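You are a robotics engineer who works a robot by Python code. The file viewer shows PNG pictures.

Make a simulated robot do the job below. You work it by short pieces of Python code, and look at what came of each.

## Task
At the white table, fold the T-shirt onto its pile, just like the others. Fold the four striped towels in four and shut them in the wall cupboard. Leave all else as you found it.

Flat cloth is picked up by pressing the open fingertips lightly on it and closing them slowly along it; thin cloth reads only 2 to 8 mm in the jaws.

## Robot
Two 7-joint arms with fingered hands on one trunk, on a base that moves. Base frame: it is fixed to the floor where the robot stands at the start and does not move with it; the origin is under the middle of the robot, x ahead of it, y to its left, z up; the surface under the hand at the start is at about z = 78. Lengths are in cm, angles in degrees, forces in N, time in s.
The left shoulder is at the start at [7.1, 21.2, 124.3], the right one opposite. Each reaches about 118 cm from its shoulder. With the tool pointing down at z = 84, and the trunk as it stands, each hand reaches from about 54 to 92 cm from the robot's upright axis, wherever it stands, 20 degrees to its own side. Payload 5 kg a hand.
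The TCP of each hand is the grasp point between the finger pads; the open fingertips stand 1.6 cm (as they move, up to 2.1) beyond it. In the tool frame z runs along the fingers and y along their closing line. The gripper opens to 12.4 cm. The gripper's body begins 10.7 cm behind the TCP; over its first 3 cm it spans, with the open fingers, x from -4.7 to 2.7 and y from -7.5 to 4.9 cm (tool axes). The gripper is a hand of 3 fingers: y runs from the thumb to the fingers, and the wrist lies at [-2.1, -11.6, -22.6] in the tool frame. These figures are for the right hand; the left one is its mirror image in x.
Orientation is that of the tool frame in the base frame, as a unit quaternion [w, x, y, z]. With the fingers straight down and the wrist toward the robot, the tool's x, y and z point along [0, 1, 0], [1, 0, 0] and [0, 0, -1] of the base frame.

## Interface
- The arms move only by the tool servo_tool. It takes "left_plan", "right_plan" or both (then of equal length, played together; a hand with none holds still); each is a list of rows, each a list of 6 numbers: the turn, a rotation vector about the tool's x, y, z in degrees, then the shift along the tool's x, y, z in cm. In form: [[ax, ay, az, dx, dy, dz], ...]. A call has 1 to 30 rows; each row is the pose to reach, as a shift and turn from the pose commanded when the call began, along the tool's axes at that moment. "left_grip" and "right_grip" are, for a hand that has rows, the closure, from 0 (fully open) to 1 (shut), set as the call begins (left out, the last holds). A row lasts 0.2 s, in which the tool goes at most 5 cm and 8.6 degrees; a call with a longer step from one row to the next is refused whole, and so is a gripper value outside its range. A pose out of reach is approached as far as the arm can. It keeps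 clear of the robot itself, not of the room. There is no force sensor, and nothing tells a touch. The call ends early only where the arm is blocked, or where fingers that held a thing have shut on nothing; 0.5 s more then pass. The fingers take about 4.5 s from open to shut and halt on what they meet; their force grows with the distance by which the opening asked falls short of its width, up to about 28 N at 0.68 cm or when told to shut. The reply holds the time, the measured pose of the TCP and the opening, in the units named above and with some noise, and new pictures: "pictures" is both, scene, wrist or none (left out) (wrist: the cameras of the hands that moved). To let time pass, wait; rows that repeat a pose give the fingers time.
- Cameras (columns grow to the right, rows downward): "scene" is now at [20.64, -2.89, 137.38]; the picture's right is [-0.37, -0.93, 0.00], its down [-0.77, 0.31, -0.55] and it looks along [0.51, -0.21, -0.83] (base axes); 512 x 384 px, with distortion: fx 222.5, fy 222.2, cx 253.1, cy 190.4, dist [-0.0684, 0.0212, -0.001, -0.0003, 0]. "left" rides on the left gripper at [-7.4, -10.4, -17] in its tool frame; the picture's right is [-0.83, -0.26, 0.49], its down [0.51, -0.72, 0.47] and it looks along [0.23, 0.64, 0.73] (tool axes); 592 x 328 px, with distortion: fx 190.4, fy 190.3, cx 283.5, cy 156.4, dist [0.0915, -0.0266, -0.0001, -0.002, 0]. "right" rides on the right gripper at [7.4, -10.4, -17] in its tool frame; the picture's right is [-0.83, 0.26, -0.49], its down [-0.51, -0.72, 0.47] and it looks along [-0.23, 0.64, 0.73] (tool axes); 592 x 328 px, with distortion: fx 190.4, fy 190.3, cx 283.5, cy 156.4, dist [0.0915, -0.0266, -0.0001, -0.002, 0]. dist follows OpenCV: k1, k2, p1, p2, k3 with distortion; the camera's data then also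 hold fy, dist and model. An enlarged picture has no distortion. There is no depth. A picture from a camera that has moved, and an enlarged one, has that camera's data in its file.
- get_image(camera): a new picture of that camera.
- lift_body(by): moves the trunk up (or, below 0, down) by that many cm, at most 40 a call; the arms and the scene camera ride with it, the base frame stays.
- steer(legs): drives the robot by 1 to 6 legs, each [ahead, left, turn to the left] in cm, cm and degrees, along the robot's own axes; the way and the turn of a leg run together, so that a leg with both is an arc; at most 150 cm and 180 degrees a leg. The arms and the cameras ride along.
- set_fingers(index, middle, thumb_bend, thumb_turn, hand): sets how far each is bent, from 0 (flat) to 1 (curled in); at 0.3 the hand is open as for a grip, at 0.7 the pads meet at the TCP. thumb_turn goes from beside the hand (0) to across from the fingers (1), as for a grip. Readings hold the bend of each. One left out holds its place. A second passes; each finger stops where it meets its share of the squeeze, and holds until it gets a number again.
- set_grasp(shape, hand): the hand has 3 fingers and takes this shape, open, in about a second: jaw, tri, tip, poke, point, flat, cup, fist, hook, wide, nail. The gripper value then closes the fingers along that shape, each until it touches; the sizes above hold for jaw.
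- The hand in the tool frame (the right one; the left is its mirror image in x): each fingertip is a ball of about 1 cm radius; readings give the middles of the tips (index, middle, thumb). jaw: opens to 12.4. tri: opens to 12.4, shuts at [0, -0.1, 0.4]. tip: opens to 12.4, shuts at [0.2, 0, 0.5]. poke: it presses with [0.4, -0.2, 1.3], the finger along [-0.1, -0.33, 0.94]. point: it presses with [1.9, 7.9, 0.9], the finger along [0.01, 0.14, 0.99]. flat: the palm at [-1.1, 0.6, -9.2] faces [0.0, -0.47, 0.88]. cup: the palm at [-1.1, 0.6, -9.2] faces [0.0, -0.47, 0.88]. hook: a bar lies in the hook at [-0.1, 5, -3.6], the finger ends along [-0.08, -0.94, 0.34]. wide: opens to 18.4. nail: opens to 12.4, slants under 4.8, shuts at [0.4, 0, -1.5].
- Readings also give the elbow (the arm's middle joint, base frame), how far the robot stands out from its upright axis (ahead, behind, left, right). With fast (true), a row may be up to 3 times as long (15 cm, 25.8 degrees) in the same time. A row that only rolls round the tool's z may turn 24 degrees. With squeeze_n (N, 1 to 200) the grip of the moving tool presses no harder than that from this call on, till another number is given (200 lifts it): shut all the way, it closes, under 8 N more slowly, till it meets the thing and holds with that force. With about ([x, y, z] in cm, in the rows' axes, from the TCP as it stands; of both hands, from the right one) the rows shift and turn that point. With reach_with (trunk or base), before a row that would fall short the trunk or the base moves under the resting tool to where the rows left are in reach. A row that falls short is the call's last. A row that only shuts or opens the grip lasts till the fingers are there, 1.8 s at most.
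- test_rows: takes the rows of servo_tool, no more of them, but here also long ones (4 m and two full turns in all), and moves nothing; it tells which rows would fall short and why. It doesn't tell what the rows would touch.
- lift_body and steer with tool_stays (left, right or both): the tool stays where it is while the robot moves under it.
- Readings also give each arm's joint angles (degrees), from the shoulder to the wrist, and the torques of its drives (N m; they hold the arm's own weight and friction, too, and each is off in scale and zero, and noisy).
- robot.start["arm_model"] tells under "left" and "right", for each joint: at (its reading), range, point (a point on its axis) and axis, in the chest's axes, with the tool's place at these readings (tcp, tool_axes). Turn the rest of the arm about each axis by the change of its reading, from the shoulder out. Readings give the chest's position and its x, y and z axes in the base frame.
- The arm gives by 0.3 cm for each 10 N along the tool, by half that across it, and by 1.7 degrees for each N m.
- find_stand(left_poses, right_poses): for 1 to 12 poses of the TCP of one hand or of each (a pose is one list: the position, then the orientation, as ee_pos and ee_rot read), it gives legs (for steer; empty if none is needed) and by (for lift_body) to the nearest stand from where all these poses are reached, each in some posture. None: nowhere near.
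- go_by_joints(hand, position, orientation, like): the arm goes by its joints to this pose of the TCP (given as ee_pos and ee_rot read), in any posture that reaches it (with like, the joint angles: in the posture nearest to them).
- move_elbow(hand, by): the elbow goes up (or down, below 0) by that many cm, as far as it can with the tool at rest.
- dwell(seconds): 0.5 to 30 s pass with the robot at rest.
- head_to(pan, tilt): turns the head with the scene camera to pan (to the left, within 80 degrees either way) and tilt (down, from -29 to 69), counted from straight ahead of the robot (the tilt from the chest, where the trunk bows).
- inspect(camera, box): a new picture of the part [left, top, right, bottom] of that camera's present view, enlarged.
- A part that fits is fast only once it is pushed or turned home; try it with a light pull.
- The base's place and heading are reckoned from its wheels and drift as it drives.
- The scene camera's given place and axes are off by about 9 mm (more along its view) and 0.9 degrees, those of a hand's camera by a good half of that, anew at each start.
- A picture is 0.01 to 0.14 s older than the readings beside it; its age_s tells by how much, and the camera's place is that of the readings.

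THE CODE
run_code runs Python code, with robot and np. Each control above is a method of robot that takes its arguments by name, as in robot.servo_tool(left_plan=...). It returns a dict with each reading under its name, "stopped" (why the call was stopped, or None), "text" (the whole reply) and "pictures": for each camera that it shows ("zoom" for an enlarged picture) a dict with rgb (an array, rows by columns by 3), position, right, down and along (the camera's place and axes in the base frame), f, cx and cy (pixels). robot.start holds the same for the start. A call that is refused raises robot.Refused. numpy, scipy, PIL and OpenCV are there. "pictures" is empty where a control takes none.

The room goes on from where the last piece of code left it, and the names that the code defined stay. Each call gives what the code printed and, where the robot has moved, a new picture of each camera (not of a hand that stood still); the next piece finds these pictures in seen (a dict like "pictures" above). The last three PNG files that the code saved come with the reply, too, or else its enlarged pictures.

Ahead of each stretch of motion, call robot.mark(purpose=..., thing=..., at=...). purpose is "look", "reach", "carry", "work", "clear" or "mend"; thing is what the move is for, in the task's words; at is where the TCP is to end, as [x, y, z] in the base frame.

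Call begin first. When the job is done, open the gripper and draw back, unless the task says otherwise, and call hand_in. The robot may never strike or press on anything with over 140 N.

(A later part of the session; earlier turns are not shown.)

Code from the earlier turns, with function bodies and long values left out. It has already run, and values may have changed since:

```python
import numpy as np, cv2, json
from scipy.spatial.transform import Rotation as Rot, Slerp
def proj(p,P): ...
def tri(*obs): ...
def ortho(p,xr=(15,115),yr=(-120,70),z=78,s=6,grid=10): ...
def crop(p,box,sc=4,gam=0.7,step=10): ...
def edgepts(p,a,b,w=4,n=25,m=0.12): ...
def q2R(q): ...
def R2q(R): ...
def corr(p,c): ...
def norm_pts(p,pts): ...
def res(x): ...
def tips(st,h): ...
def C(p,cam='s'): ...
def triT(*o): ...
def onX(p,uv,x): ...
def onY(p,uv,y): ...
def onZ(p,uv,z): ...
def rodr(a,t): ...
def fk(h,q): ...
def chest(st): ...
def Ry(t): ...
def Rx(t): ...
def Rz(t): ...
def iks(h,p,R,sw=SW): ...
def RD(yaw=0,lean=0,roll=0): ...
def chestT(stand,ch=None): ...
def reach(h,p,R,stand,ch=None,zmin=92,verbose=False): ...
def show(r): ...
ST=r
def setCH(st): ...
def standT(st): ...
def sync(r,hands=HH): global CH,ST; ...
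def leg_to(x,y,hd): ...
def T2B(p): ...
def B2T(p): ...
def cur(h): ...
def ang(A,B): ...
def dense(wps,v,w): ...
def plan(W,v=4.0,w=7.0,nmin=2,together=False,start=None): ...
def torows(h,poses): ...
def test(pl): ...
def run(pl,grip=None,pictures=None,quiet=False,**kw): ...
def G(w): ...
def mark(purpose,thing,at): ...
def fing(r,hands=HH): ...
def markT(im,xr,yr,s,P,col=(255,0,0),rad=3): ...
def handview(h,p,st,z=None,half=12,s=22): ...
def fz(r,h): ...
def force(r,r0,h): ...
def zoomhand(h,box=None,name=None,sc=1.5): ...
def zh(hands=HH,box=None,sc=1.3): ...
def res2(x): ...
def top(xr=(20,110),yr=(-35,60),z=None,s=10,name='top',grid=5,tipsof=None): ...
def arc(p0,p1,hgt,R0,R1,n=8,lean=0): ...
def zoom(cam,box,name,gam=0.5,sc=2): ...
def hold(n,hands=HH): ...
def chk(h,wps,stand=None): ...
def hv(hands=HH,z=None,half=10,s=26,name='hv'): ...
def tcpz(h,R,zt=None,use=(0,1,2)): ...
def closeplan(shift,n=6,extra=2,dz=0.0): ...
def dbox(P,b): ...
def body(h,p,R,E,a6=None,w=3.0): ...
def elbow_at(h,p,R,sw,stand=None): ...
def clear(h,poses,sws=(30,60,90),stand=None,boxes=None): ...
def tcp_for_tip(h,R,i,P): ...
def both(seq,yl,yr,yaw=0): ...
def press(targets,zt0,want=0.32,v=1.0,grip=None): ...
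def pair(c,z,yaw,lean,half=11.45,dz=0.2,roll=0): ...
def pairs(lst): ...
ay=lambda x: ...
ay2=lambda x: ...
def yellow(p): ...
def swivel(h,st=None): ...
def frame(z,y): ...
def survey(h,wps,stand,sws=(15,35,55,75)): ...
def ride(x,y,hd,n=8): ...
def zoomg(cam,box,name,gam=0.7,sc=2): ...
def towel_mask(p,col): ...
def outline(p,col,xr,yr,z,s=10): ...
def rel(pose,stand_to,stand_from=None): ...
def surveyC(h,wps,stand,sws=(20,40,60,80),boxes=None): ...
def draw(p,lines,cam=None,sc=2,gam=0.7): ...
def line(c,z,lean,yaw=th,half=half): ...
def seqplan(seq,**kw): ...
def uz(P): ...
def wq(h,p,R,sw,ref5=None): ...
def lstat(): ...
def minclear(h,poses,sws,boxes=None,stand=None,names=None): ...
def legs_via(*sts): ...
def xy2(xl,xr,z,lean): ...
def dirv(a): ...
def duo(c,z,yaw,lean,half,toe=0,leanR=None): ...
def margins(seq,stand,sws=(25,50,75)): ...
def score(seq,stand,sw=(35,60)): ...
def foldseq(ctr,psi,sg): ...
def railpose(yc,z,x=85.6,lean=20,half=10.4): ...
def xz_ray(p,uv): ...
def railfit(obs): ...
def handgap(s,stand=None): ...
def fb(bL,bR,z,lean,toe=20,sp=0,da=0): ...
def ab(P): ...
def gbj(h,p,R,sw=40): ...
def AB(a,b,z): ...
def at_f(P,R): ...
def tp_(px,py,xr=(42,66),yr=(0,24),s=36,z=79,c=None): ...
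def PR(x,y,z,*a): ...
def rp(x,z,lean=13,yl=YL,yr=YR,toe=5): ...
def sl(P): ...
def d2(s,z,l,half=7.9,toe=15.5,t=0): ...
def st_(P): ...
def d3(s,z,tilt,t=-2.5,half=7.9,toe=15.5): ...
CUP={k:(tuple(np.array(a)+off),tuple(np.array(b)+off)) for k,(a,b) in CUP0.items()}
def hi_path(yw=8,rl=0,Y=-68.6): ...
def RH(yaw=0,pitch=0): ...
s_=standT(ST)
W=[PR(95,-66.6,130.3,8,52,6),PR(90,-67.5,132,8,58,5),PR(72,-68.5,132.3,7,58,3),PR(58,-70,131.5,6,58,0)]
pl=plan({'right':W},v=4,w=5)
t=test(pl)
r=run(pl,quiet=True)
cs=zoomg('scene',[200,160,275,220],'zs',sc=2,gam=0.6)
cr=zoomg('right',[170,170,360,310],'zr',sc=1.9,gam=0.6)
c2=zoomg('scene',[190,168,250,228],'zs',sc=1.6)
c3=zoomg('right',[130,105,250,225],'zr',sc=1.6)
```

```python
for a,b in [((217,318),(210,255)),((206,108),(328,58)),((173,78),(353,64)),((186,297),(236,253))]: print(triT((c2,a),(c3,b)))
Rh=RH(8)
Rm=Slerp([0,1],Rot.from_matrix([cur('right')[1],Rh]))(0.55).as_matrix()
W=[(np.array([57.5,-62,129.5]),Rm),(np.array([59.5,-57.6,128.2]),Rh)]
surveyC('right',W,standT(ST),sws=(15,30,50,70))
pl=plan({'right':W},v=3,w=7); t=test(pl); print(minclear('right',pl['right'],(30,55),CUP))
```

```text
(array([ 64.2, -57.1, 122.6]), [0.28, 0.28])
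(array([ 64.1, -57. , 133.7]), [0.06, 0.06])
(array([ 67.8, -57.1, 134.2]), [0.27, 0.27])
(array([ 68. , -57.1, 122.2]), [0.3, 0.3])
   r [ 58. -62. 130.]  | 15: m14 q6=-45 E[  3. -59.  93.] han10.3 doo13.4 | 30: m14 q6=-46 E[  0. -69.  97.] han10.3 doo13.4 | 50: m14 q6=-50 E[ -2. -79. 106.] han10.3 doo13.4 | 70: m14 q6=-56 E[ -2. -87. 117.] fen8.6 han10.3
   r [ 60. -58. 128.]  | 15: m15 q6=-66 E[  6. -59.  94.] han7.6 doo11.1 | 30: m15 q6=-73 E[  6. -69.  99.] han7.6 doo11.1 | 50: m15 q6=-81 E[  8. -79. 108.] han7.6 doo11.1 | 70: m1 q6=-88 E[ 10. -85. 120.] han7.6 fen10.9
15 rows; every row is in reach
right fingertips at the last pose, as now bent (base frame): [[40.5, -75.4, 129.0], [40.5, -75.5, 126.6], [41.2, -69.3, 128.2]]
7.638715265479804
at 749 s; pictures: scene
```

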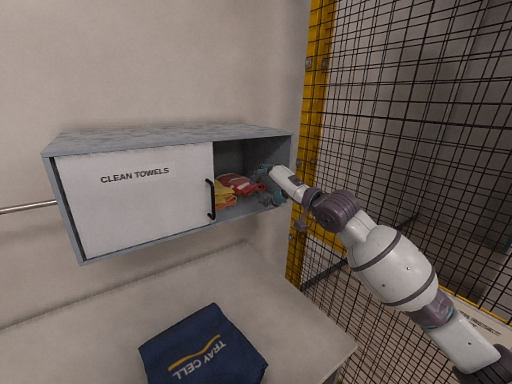

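```python
mark('reach','cupboard door',[63.9,-57.05,128.3])
W=[(np.array([57.5,-62,129.5]),Rm),(np.array([59.3,-57.7,128.3]),Rh),(np.array([63.9,-57.05,128.3]),Rh)]
pl=plan({'right':W},v=2.6,w=7); t=test(pl); assert 'every row' in t['text']
r=run(pl,grip={'right':G(4.5)},quiet=True); fing(r,['right']); print(swivel('right'),B2T(r['right_elbow']),r['right_joint angles'])
zh(['right']); zoomg('scene',[180,165,250,230],'zs',sc=1.6)
```

```text
17 rows; every row is in reach
right fingertips at the last pose, as now bent (base frame): [[44.8, -76.2, 129.1], [44.8, -76.3, 126.7], [45.6, -70.0, 128.3]]
 right err=[-0.01 -0.17 -0.1 ] w=4.53 bend=[0.55, 0.56, 0.55, 1.0] tipz=[128.92 126.57 128.21] tool=[[0.72, 3.2, 0.49], [-1.63, 3.21, 0.53], [0.01, -3.32, 0.25]]
-4.0 [ 10.17 -46.44  93.28] [28.2, -4.0, -12.5, 122.6, -28.9, -56.1, 107.6]
at 753 s; pictures: scene, right, zh.png, zs.png
```

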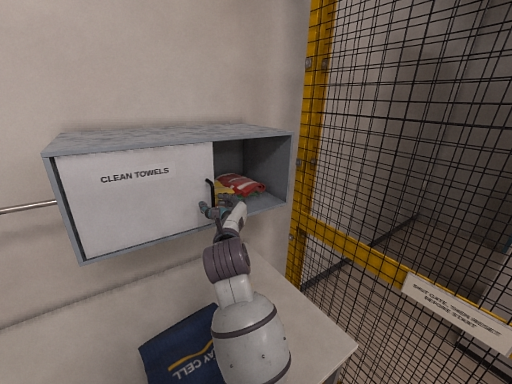

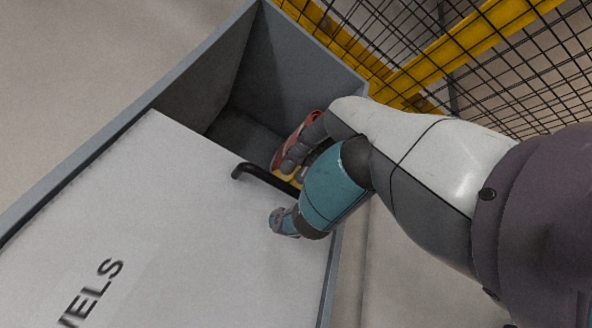

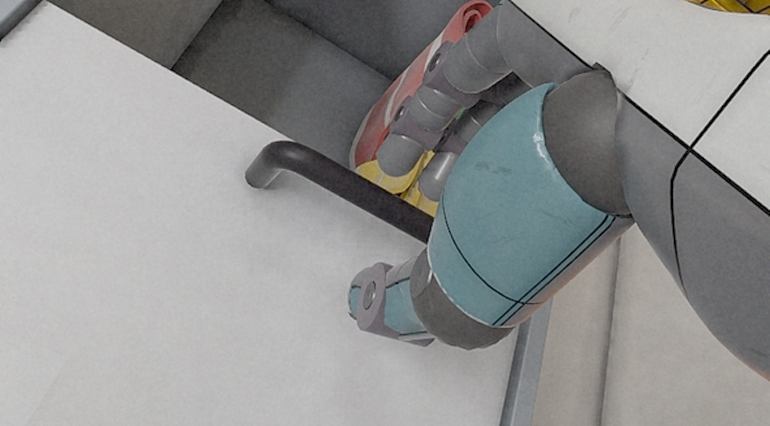

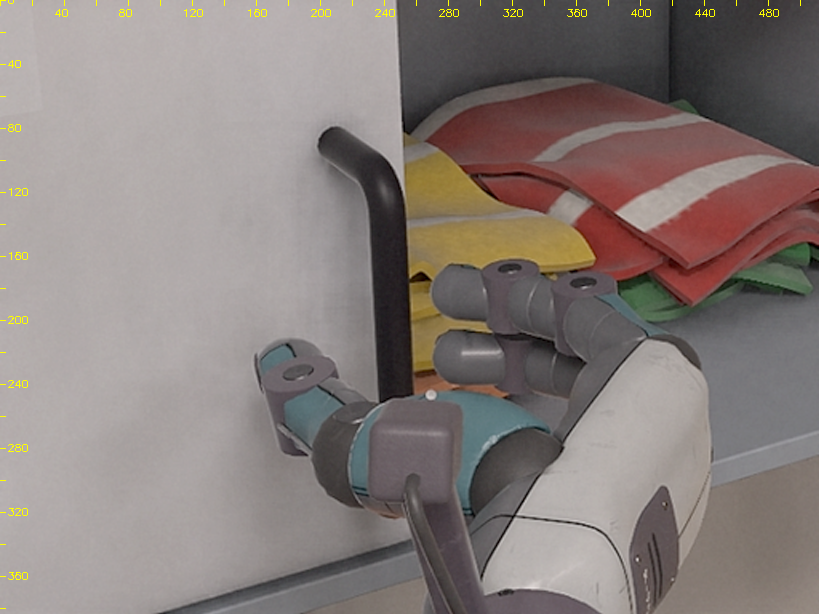

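```python
r=run(hold(7,['right']),grip={'right':1.0},squeeze_n=20,quiet=True); fing(r,['right'])
mark('work','cupboard door',[63.8,-89.2,128.3])
pl=plan({'right':[(np.array([63.75,-88.3,128.3]),Rh)]},v=2.0); t=test(pl); assert 'every row' in t['text']
r=run(pl,quiet=True); fing(r,['right']); print(swivel('right'),B2T(r['right_elbow']),r['right_joint torques'])
cr=zoomg('right',[130,50,350,230],'zr',sc=1.8); cs=zoomg('scene',[255,120,325,220],'zs',sc=2)
```

```text
right err=[ 0.16 -0.19 -0.06] w=0.3 bend=[0.7, 0.7, 0.67, 1.0] tipz=[129.13 126.69 128.24] tool=[[0.89, 0.98, 0.53], [-1.55, 0.93, 0.51], [0.0, -1.34, 0.27]]
17 rows; every row is in reach
right fingertips at the last pose, as now bent (base frame): [[36.0, -104.0, 129.2], [36.0, -104.0, 126.7], [36.2, -101.8, 128.3]]
 right err=[0.17 0.03 0.11] w=0.24 bend=[0.71, 0.71, 0.68, 1.0] tipz=[129.36 126.87 128.57] tool=[[0.95, 0.65, 0.54], [-1.54, 0.75, 0.43], [0.16, -1.07, 0.23]]
36.0 [  3.18 -74.63 102.17] [26.71, 16.96, 11.5, 11.52, -0.78, 0.31, -0.3]
at 760 s; pictures: scene, right, zr.png, zs.png
```

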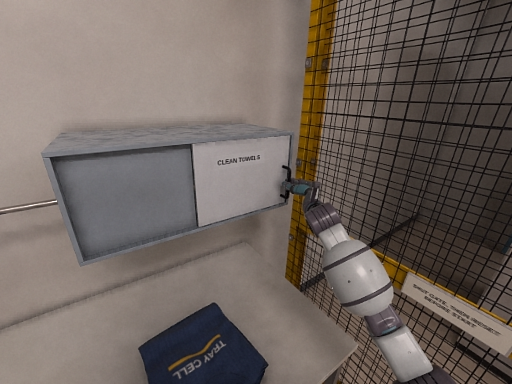

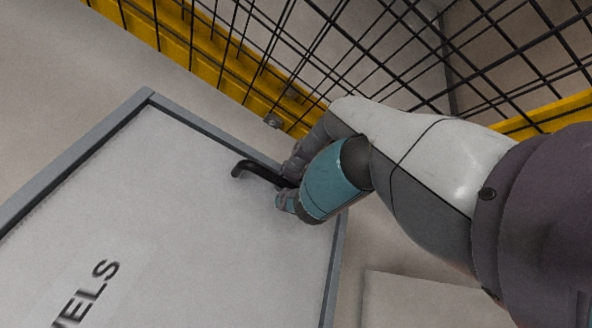

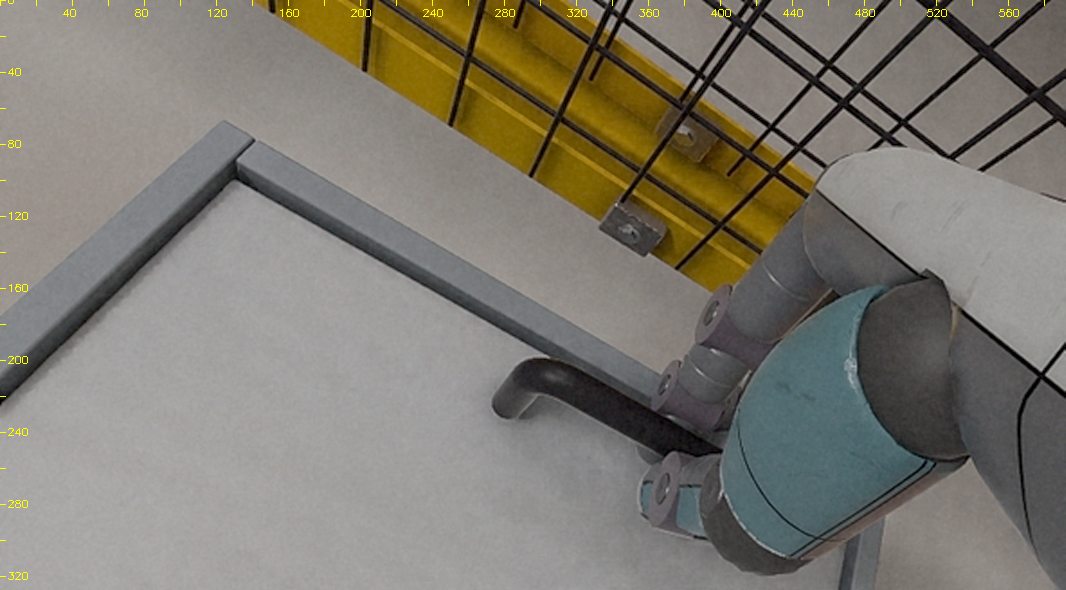

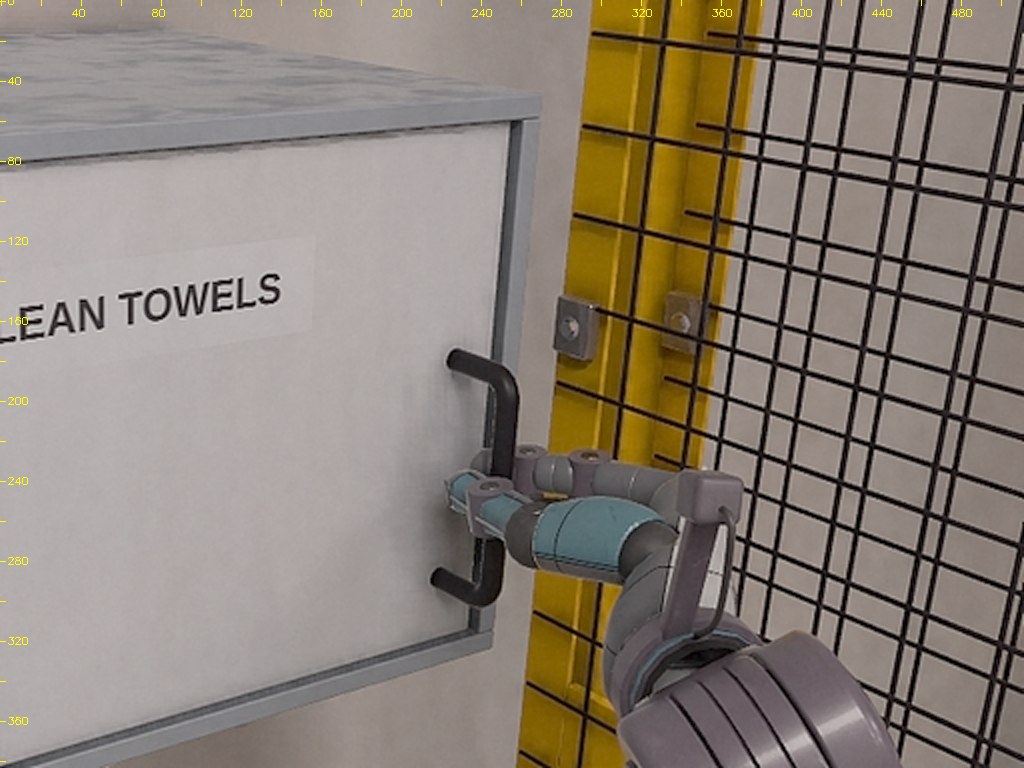

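```python
print('door edge',onX(cr,(200,136),68.0),'wall edge',onX(cr,(200,129),67.3))
for Y in (-88.8,-89.2,-89.6):
    r=run({'right':[(np.array([63.8,Y,128.3]),Rh)]},quiet=True); fing(r,['right']); print(Y,B2T(r['right_ee_pos']),r['right_joint torques'])
    if (B2T(r['right_ee_pos'])-cur('right')[0])[1]>0.22: break
cr=zoomg('right',[130,50,350,230],'zr',sc=1.8)
```

```text
door edge [ 68.   -91.48 141.63] wall edge [ 67.3  -91.57 141.72]
 right err=[0.16 0.37 0.12] w=0.24 bend=[0.71, 0.71, 0.68, 1.0] tipz=[129.31 127.   128.58] tool=[[0.89, 0.58, 0.4], [-1.42, 0.61, 0.26], [0.16, -1.07, 0.23]]
-88.8 [ 63.96 -88.43 128.42] [27.19, 18.75, 13.22, 9.71, -1.24, -0.04, -0.32]
at 761 s; pictures: scene, zr.png
```

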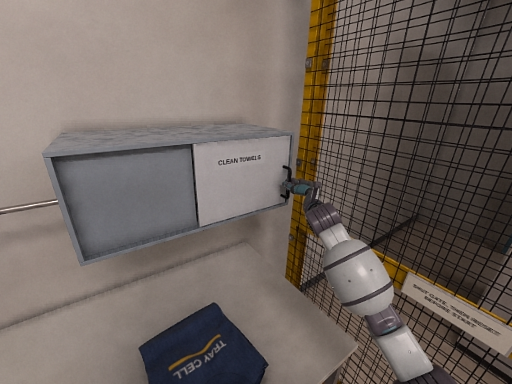

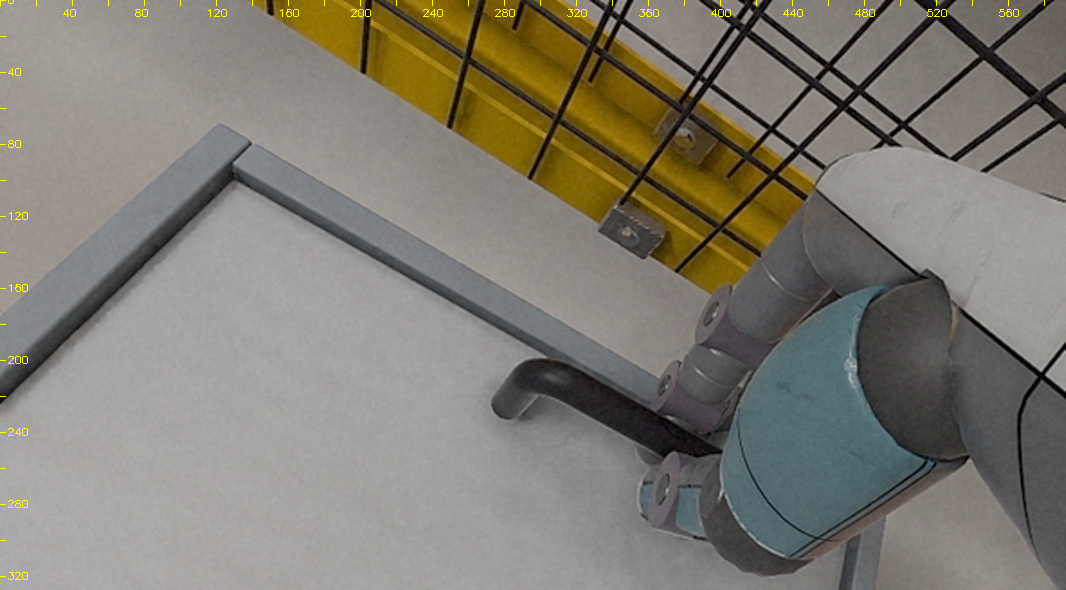

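```python
mark('clear','cupboard door',[47,-76,120])
r=run({'right':[(np.array([63.9,-88.55,128.35]),Rh)]*7},grip={'right':G(4.5)},quiet=True); fing(r,['right'])
W=[(np.array([58,-89,128]),Rh),(np.array([49,-80,120]),RH(6,12))]
survey('right',W,standT(ST))
pl=plan({'right':W},v=3.5); t=test(pl); assert 'every row' in t['text']
k=4
r=run({'right':pl['right'][:k]},quiet=True)
r=run({'right':pl['right'][k:]+[pl['right'][-1]]*5},grip={'right':0.0},quiet=True); fing(r,['right']); print(swivel('right'),B2T(r['right_elbow']))
cs=zoomg('scene',[170,115,320,240],'zs',sc=2); 
```

```text
right err=[ 0.   -0.18 -0.02] w=4.56 bend=[0.56, 0.56, 0.55, 1.0] tipz=[129.22 126.71 128.33] tool=[[0.9, 3.19, 0.51], [-1.61, 3.17, 0.52], [-0.01, -3.35, 0.32]]
   r [ 58 -89 128]  | 15: m32 E[  6. -63.  96.] fen5 | 35: m32 E[ -1. -73. 100.] fen5 | 55: m32 E[ -6. -82. 107.] fen5 | 75: m10 E[ -9. -88. 117.] fen5
   r [ 49 -80 120]  | 15: m15 E[ -2. -56.  91.] fen14 | 35: m15 E[ -9. -68.  95.] fen14 | 55: m15 E[-14. -78. 103.] fen14 | 75: m15 E[-15. -86. 114.] fen8
8 rows; every row is in reach
right fingertips at the last pose, as now bent (base frame): [[24.0, -94.1, 120.8], [23.5, -94.0, 118.3], [24.8, -87.5, 119.9]]
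 right err=[-0.04 -0.13 -0.04] w=12.06 bend=[0.31, 0.3, 0.32, 0.97] tipz=[120.76 118.27 119.91] tool=[[0.91, 6.8, 0.39], [-1.6, 7.15, 0.55], [-0.02, -7.27, 0.21]]
45.0 [-11.99 -72.84  98.8 ]
at 766 s; pictures: scene, right, zs.png
```

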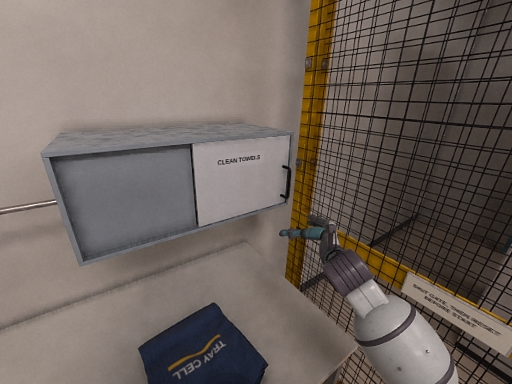

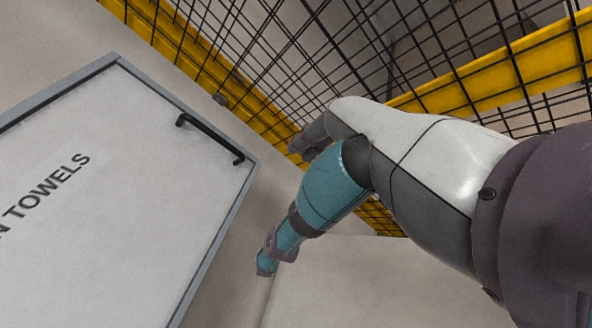

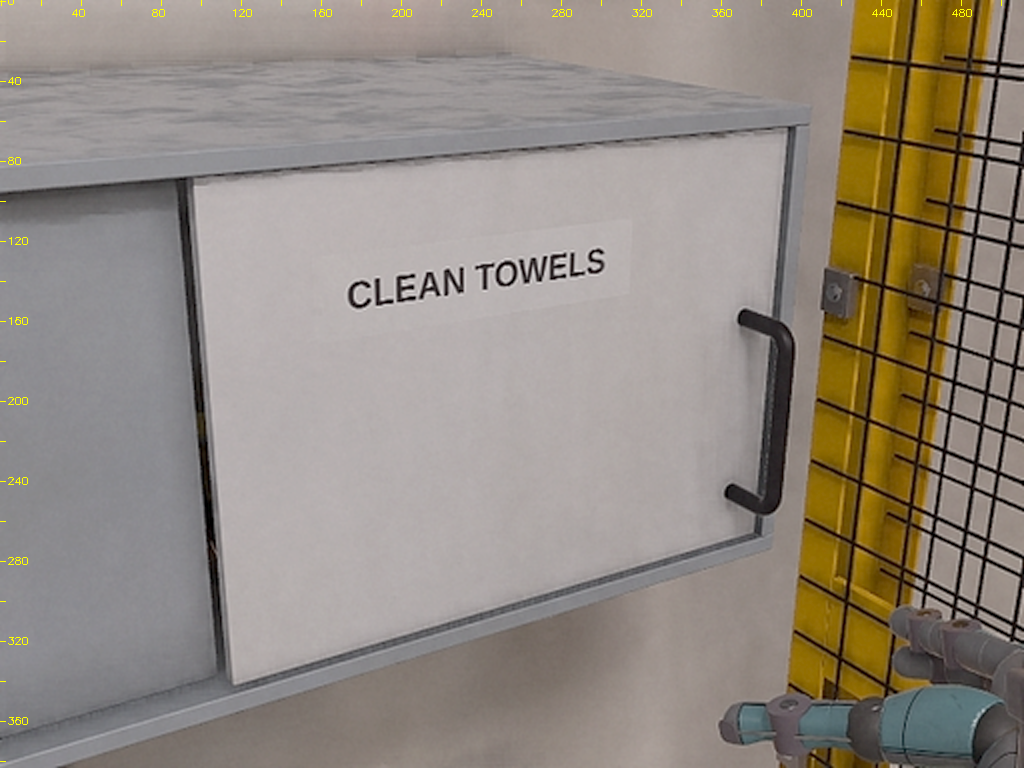

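```python
cr=zoomg('right',[90,35,280,220],'zr',sc=1.6)
mark('look','T-shirt',cur('right')[0])
r=robot.head_to(pan=5,tilt=50); sync(r,[])
cs=top((22,78),(-70,-14),z=85,s=15,name='top')
cl=zoomg('left',[430,0,592,140],'zl',sc=1.6,gam=0.55)
```

```text
at 767 s; pictures: scene, zr.png, top.png, zl.png
```

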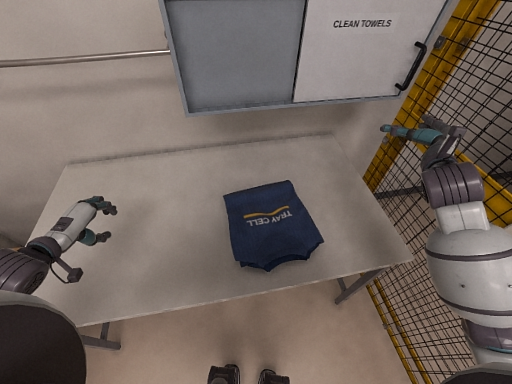

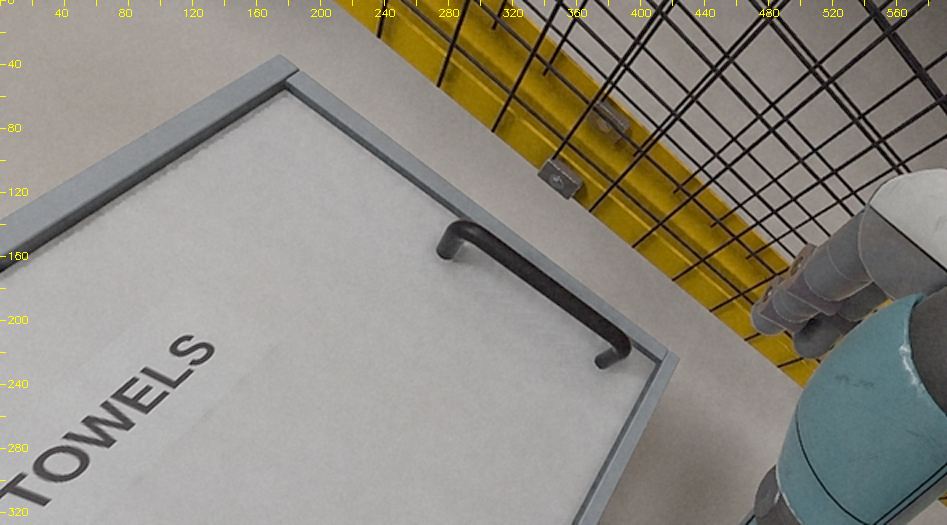

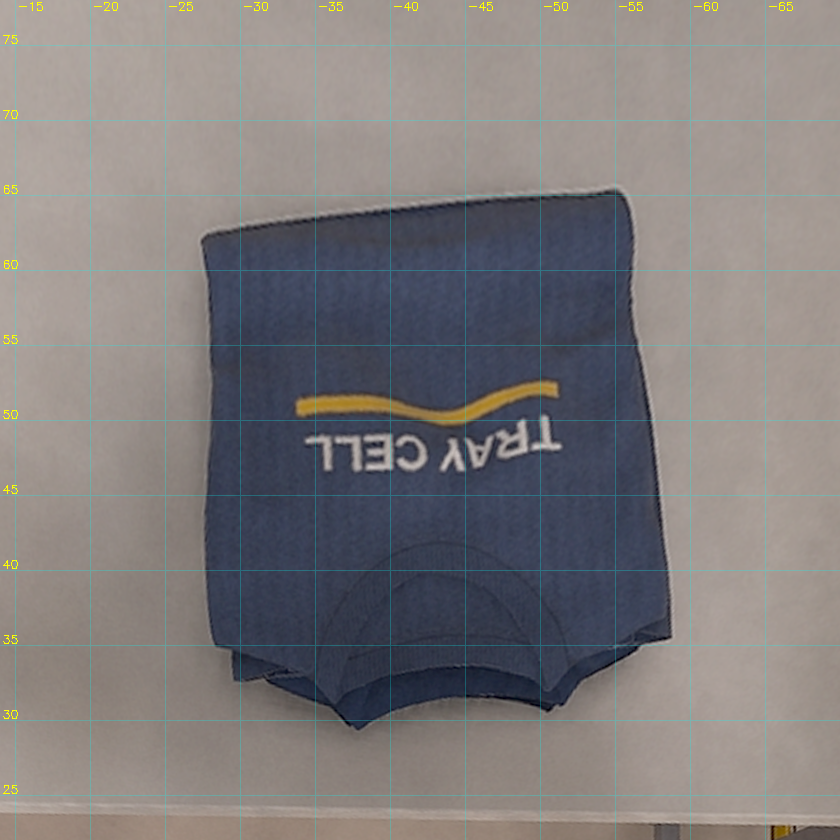

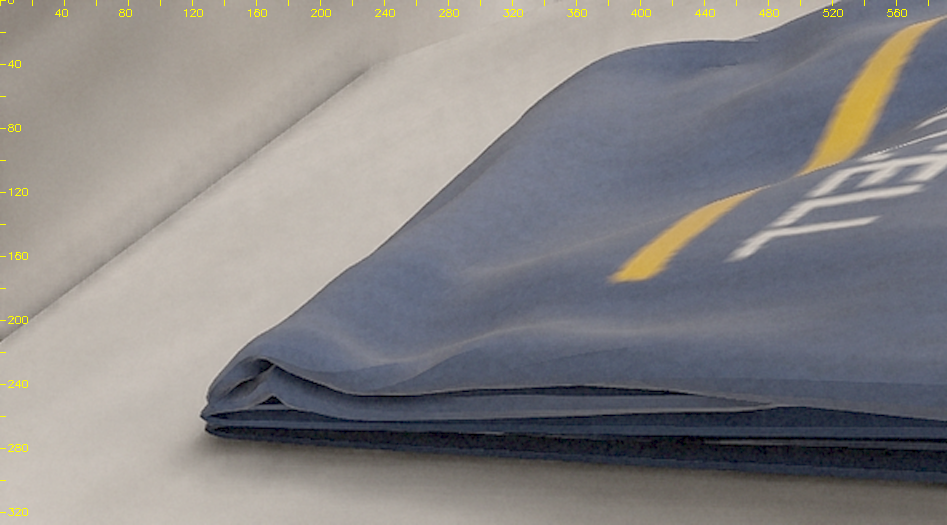

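```python
mark('clear','hands',cur('left')[0])
r=run(hold(8,['left']),grip={'left':0.0},squeeze_n=200,quiet=True); print(r['left_width'],r['right_width'])
```

```text
12.24 12.06
at 771 s; pictures: scene, left
```

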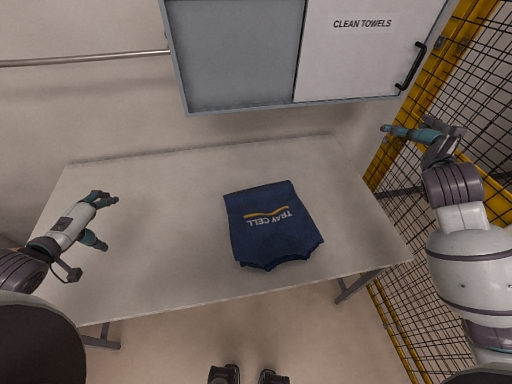

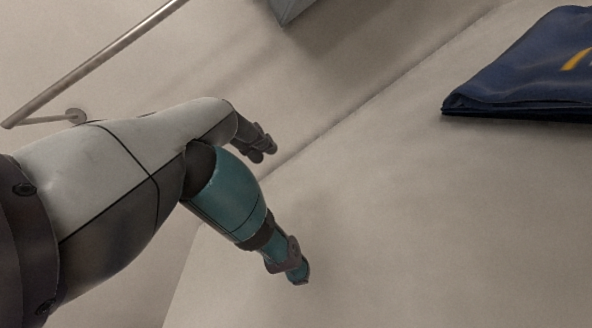

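Request:
hand_in()

```text
Handed in.
```

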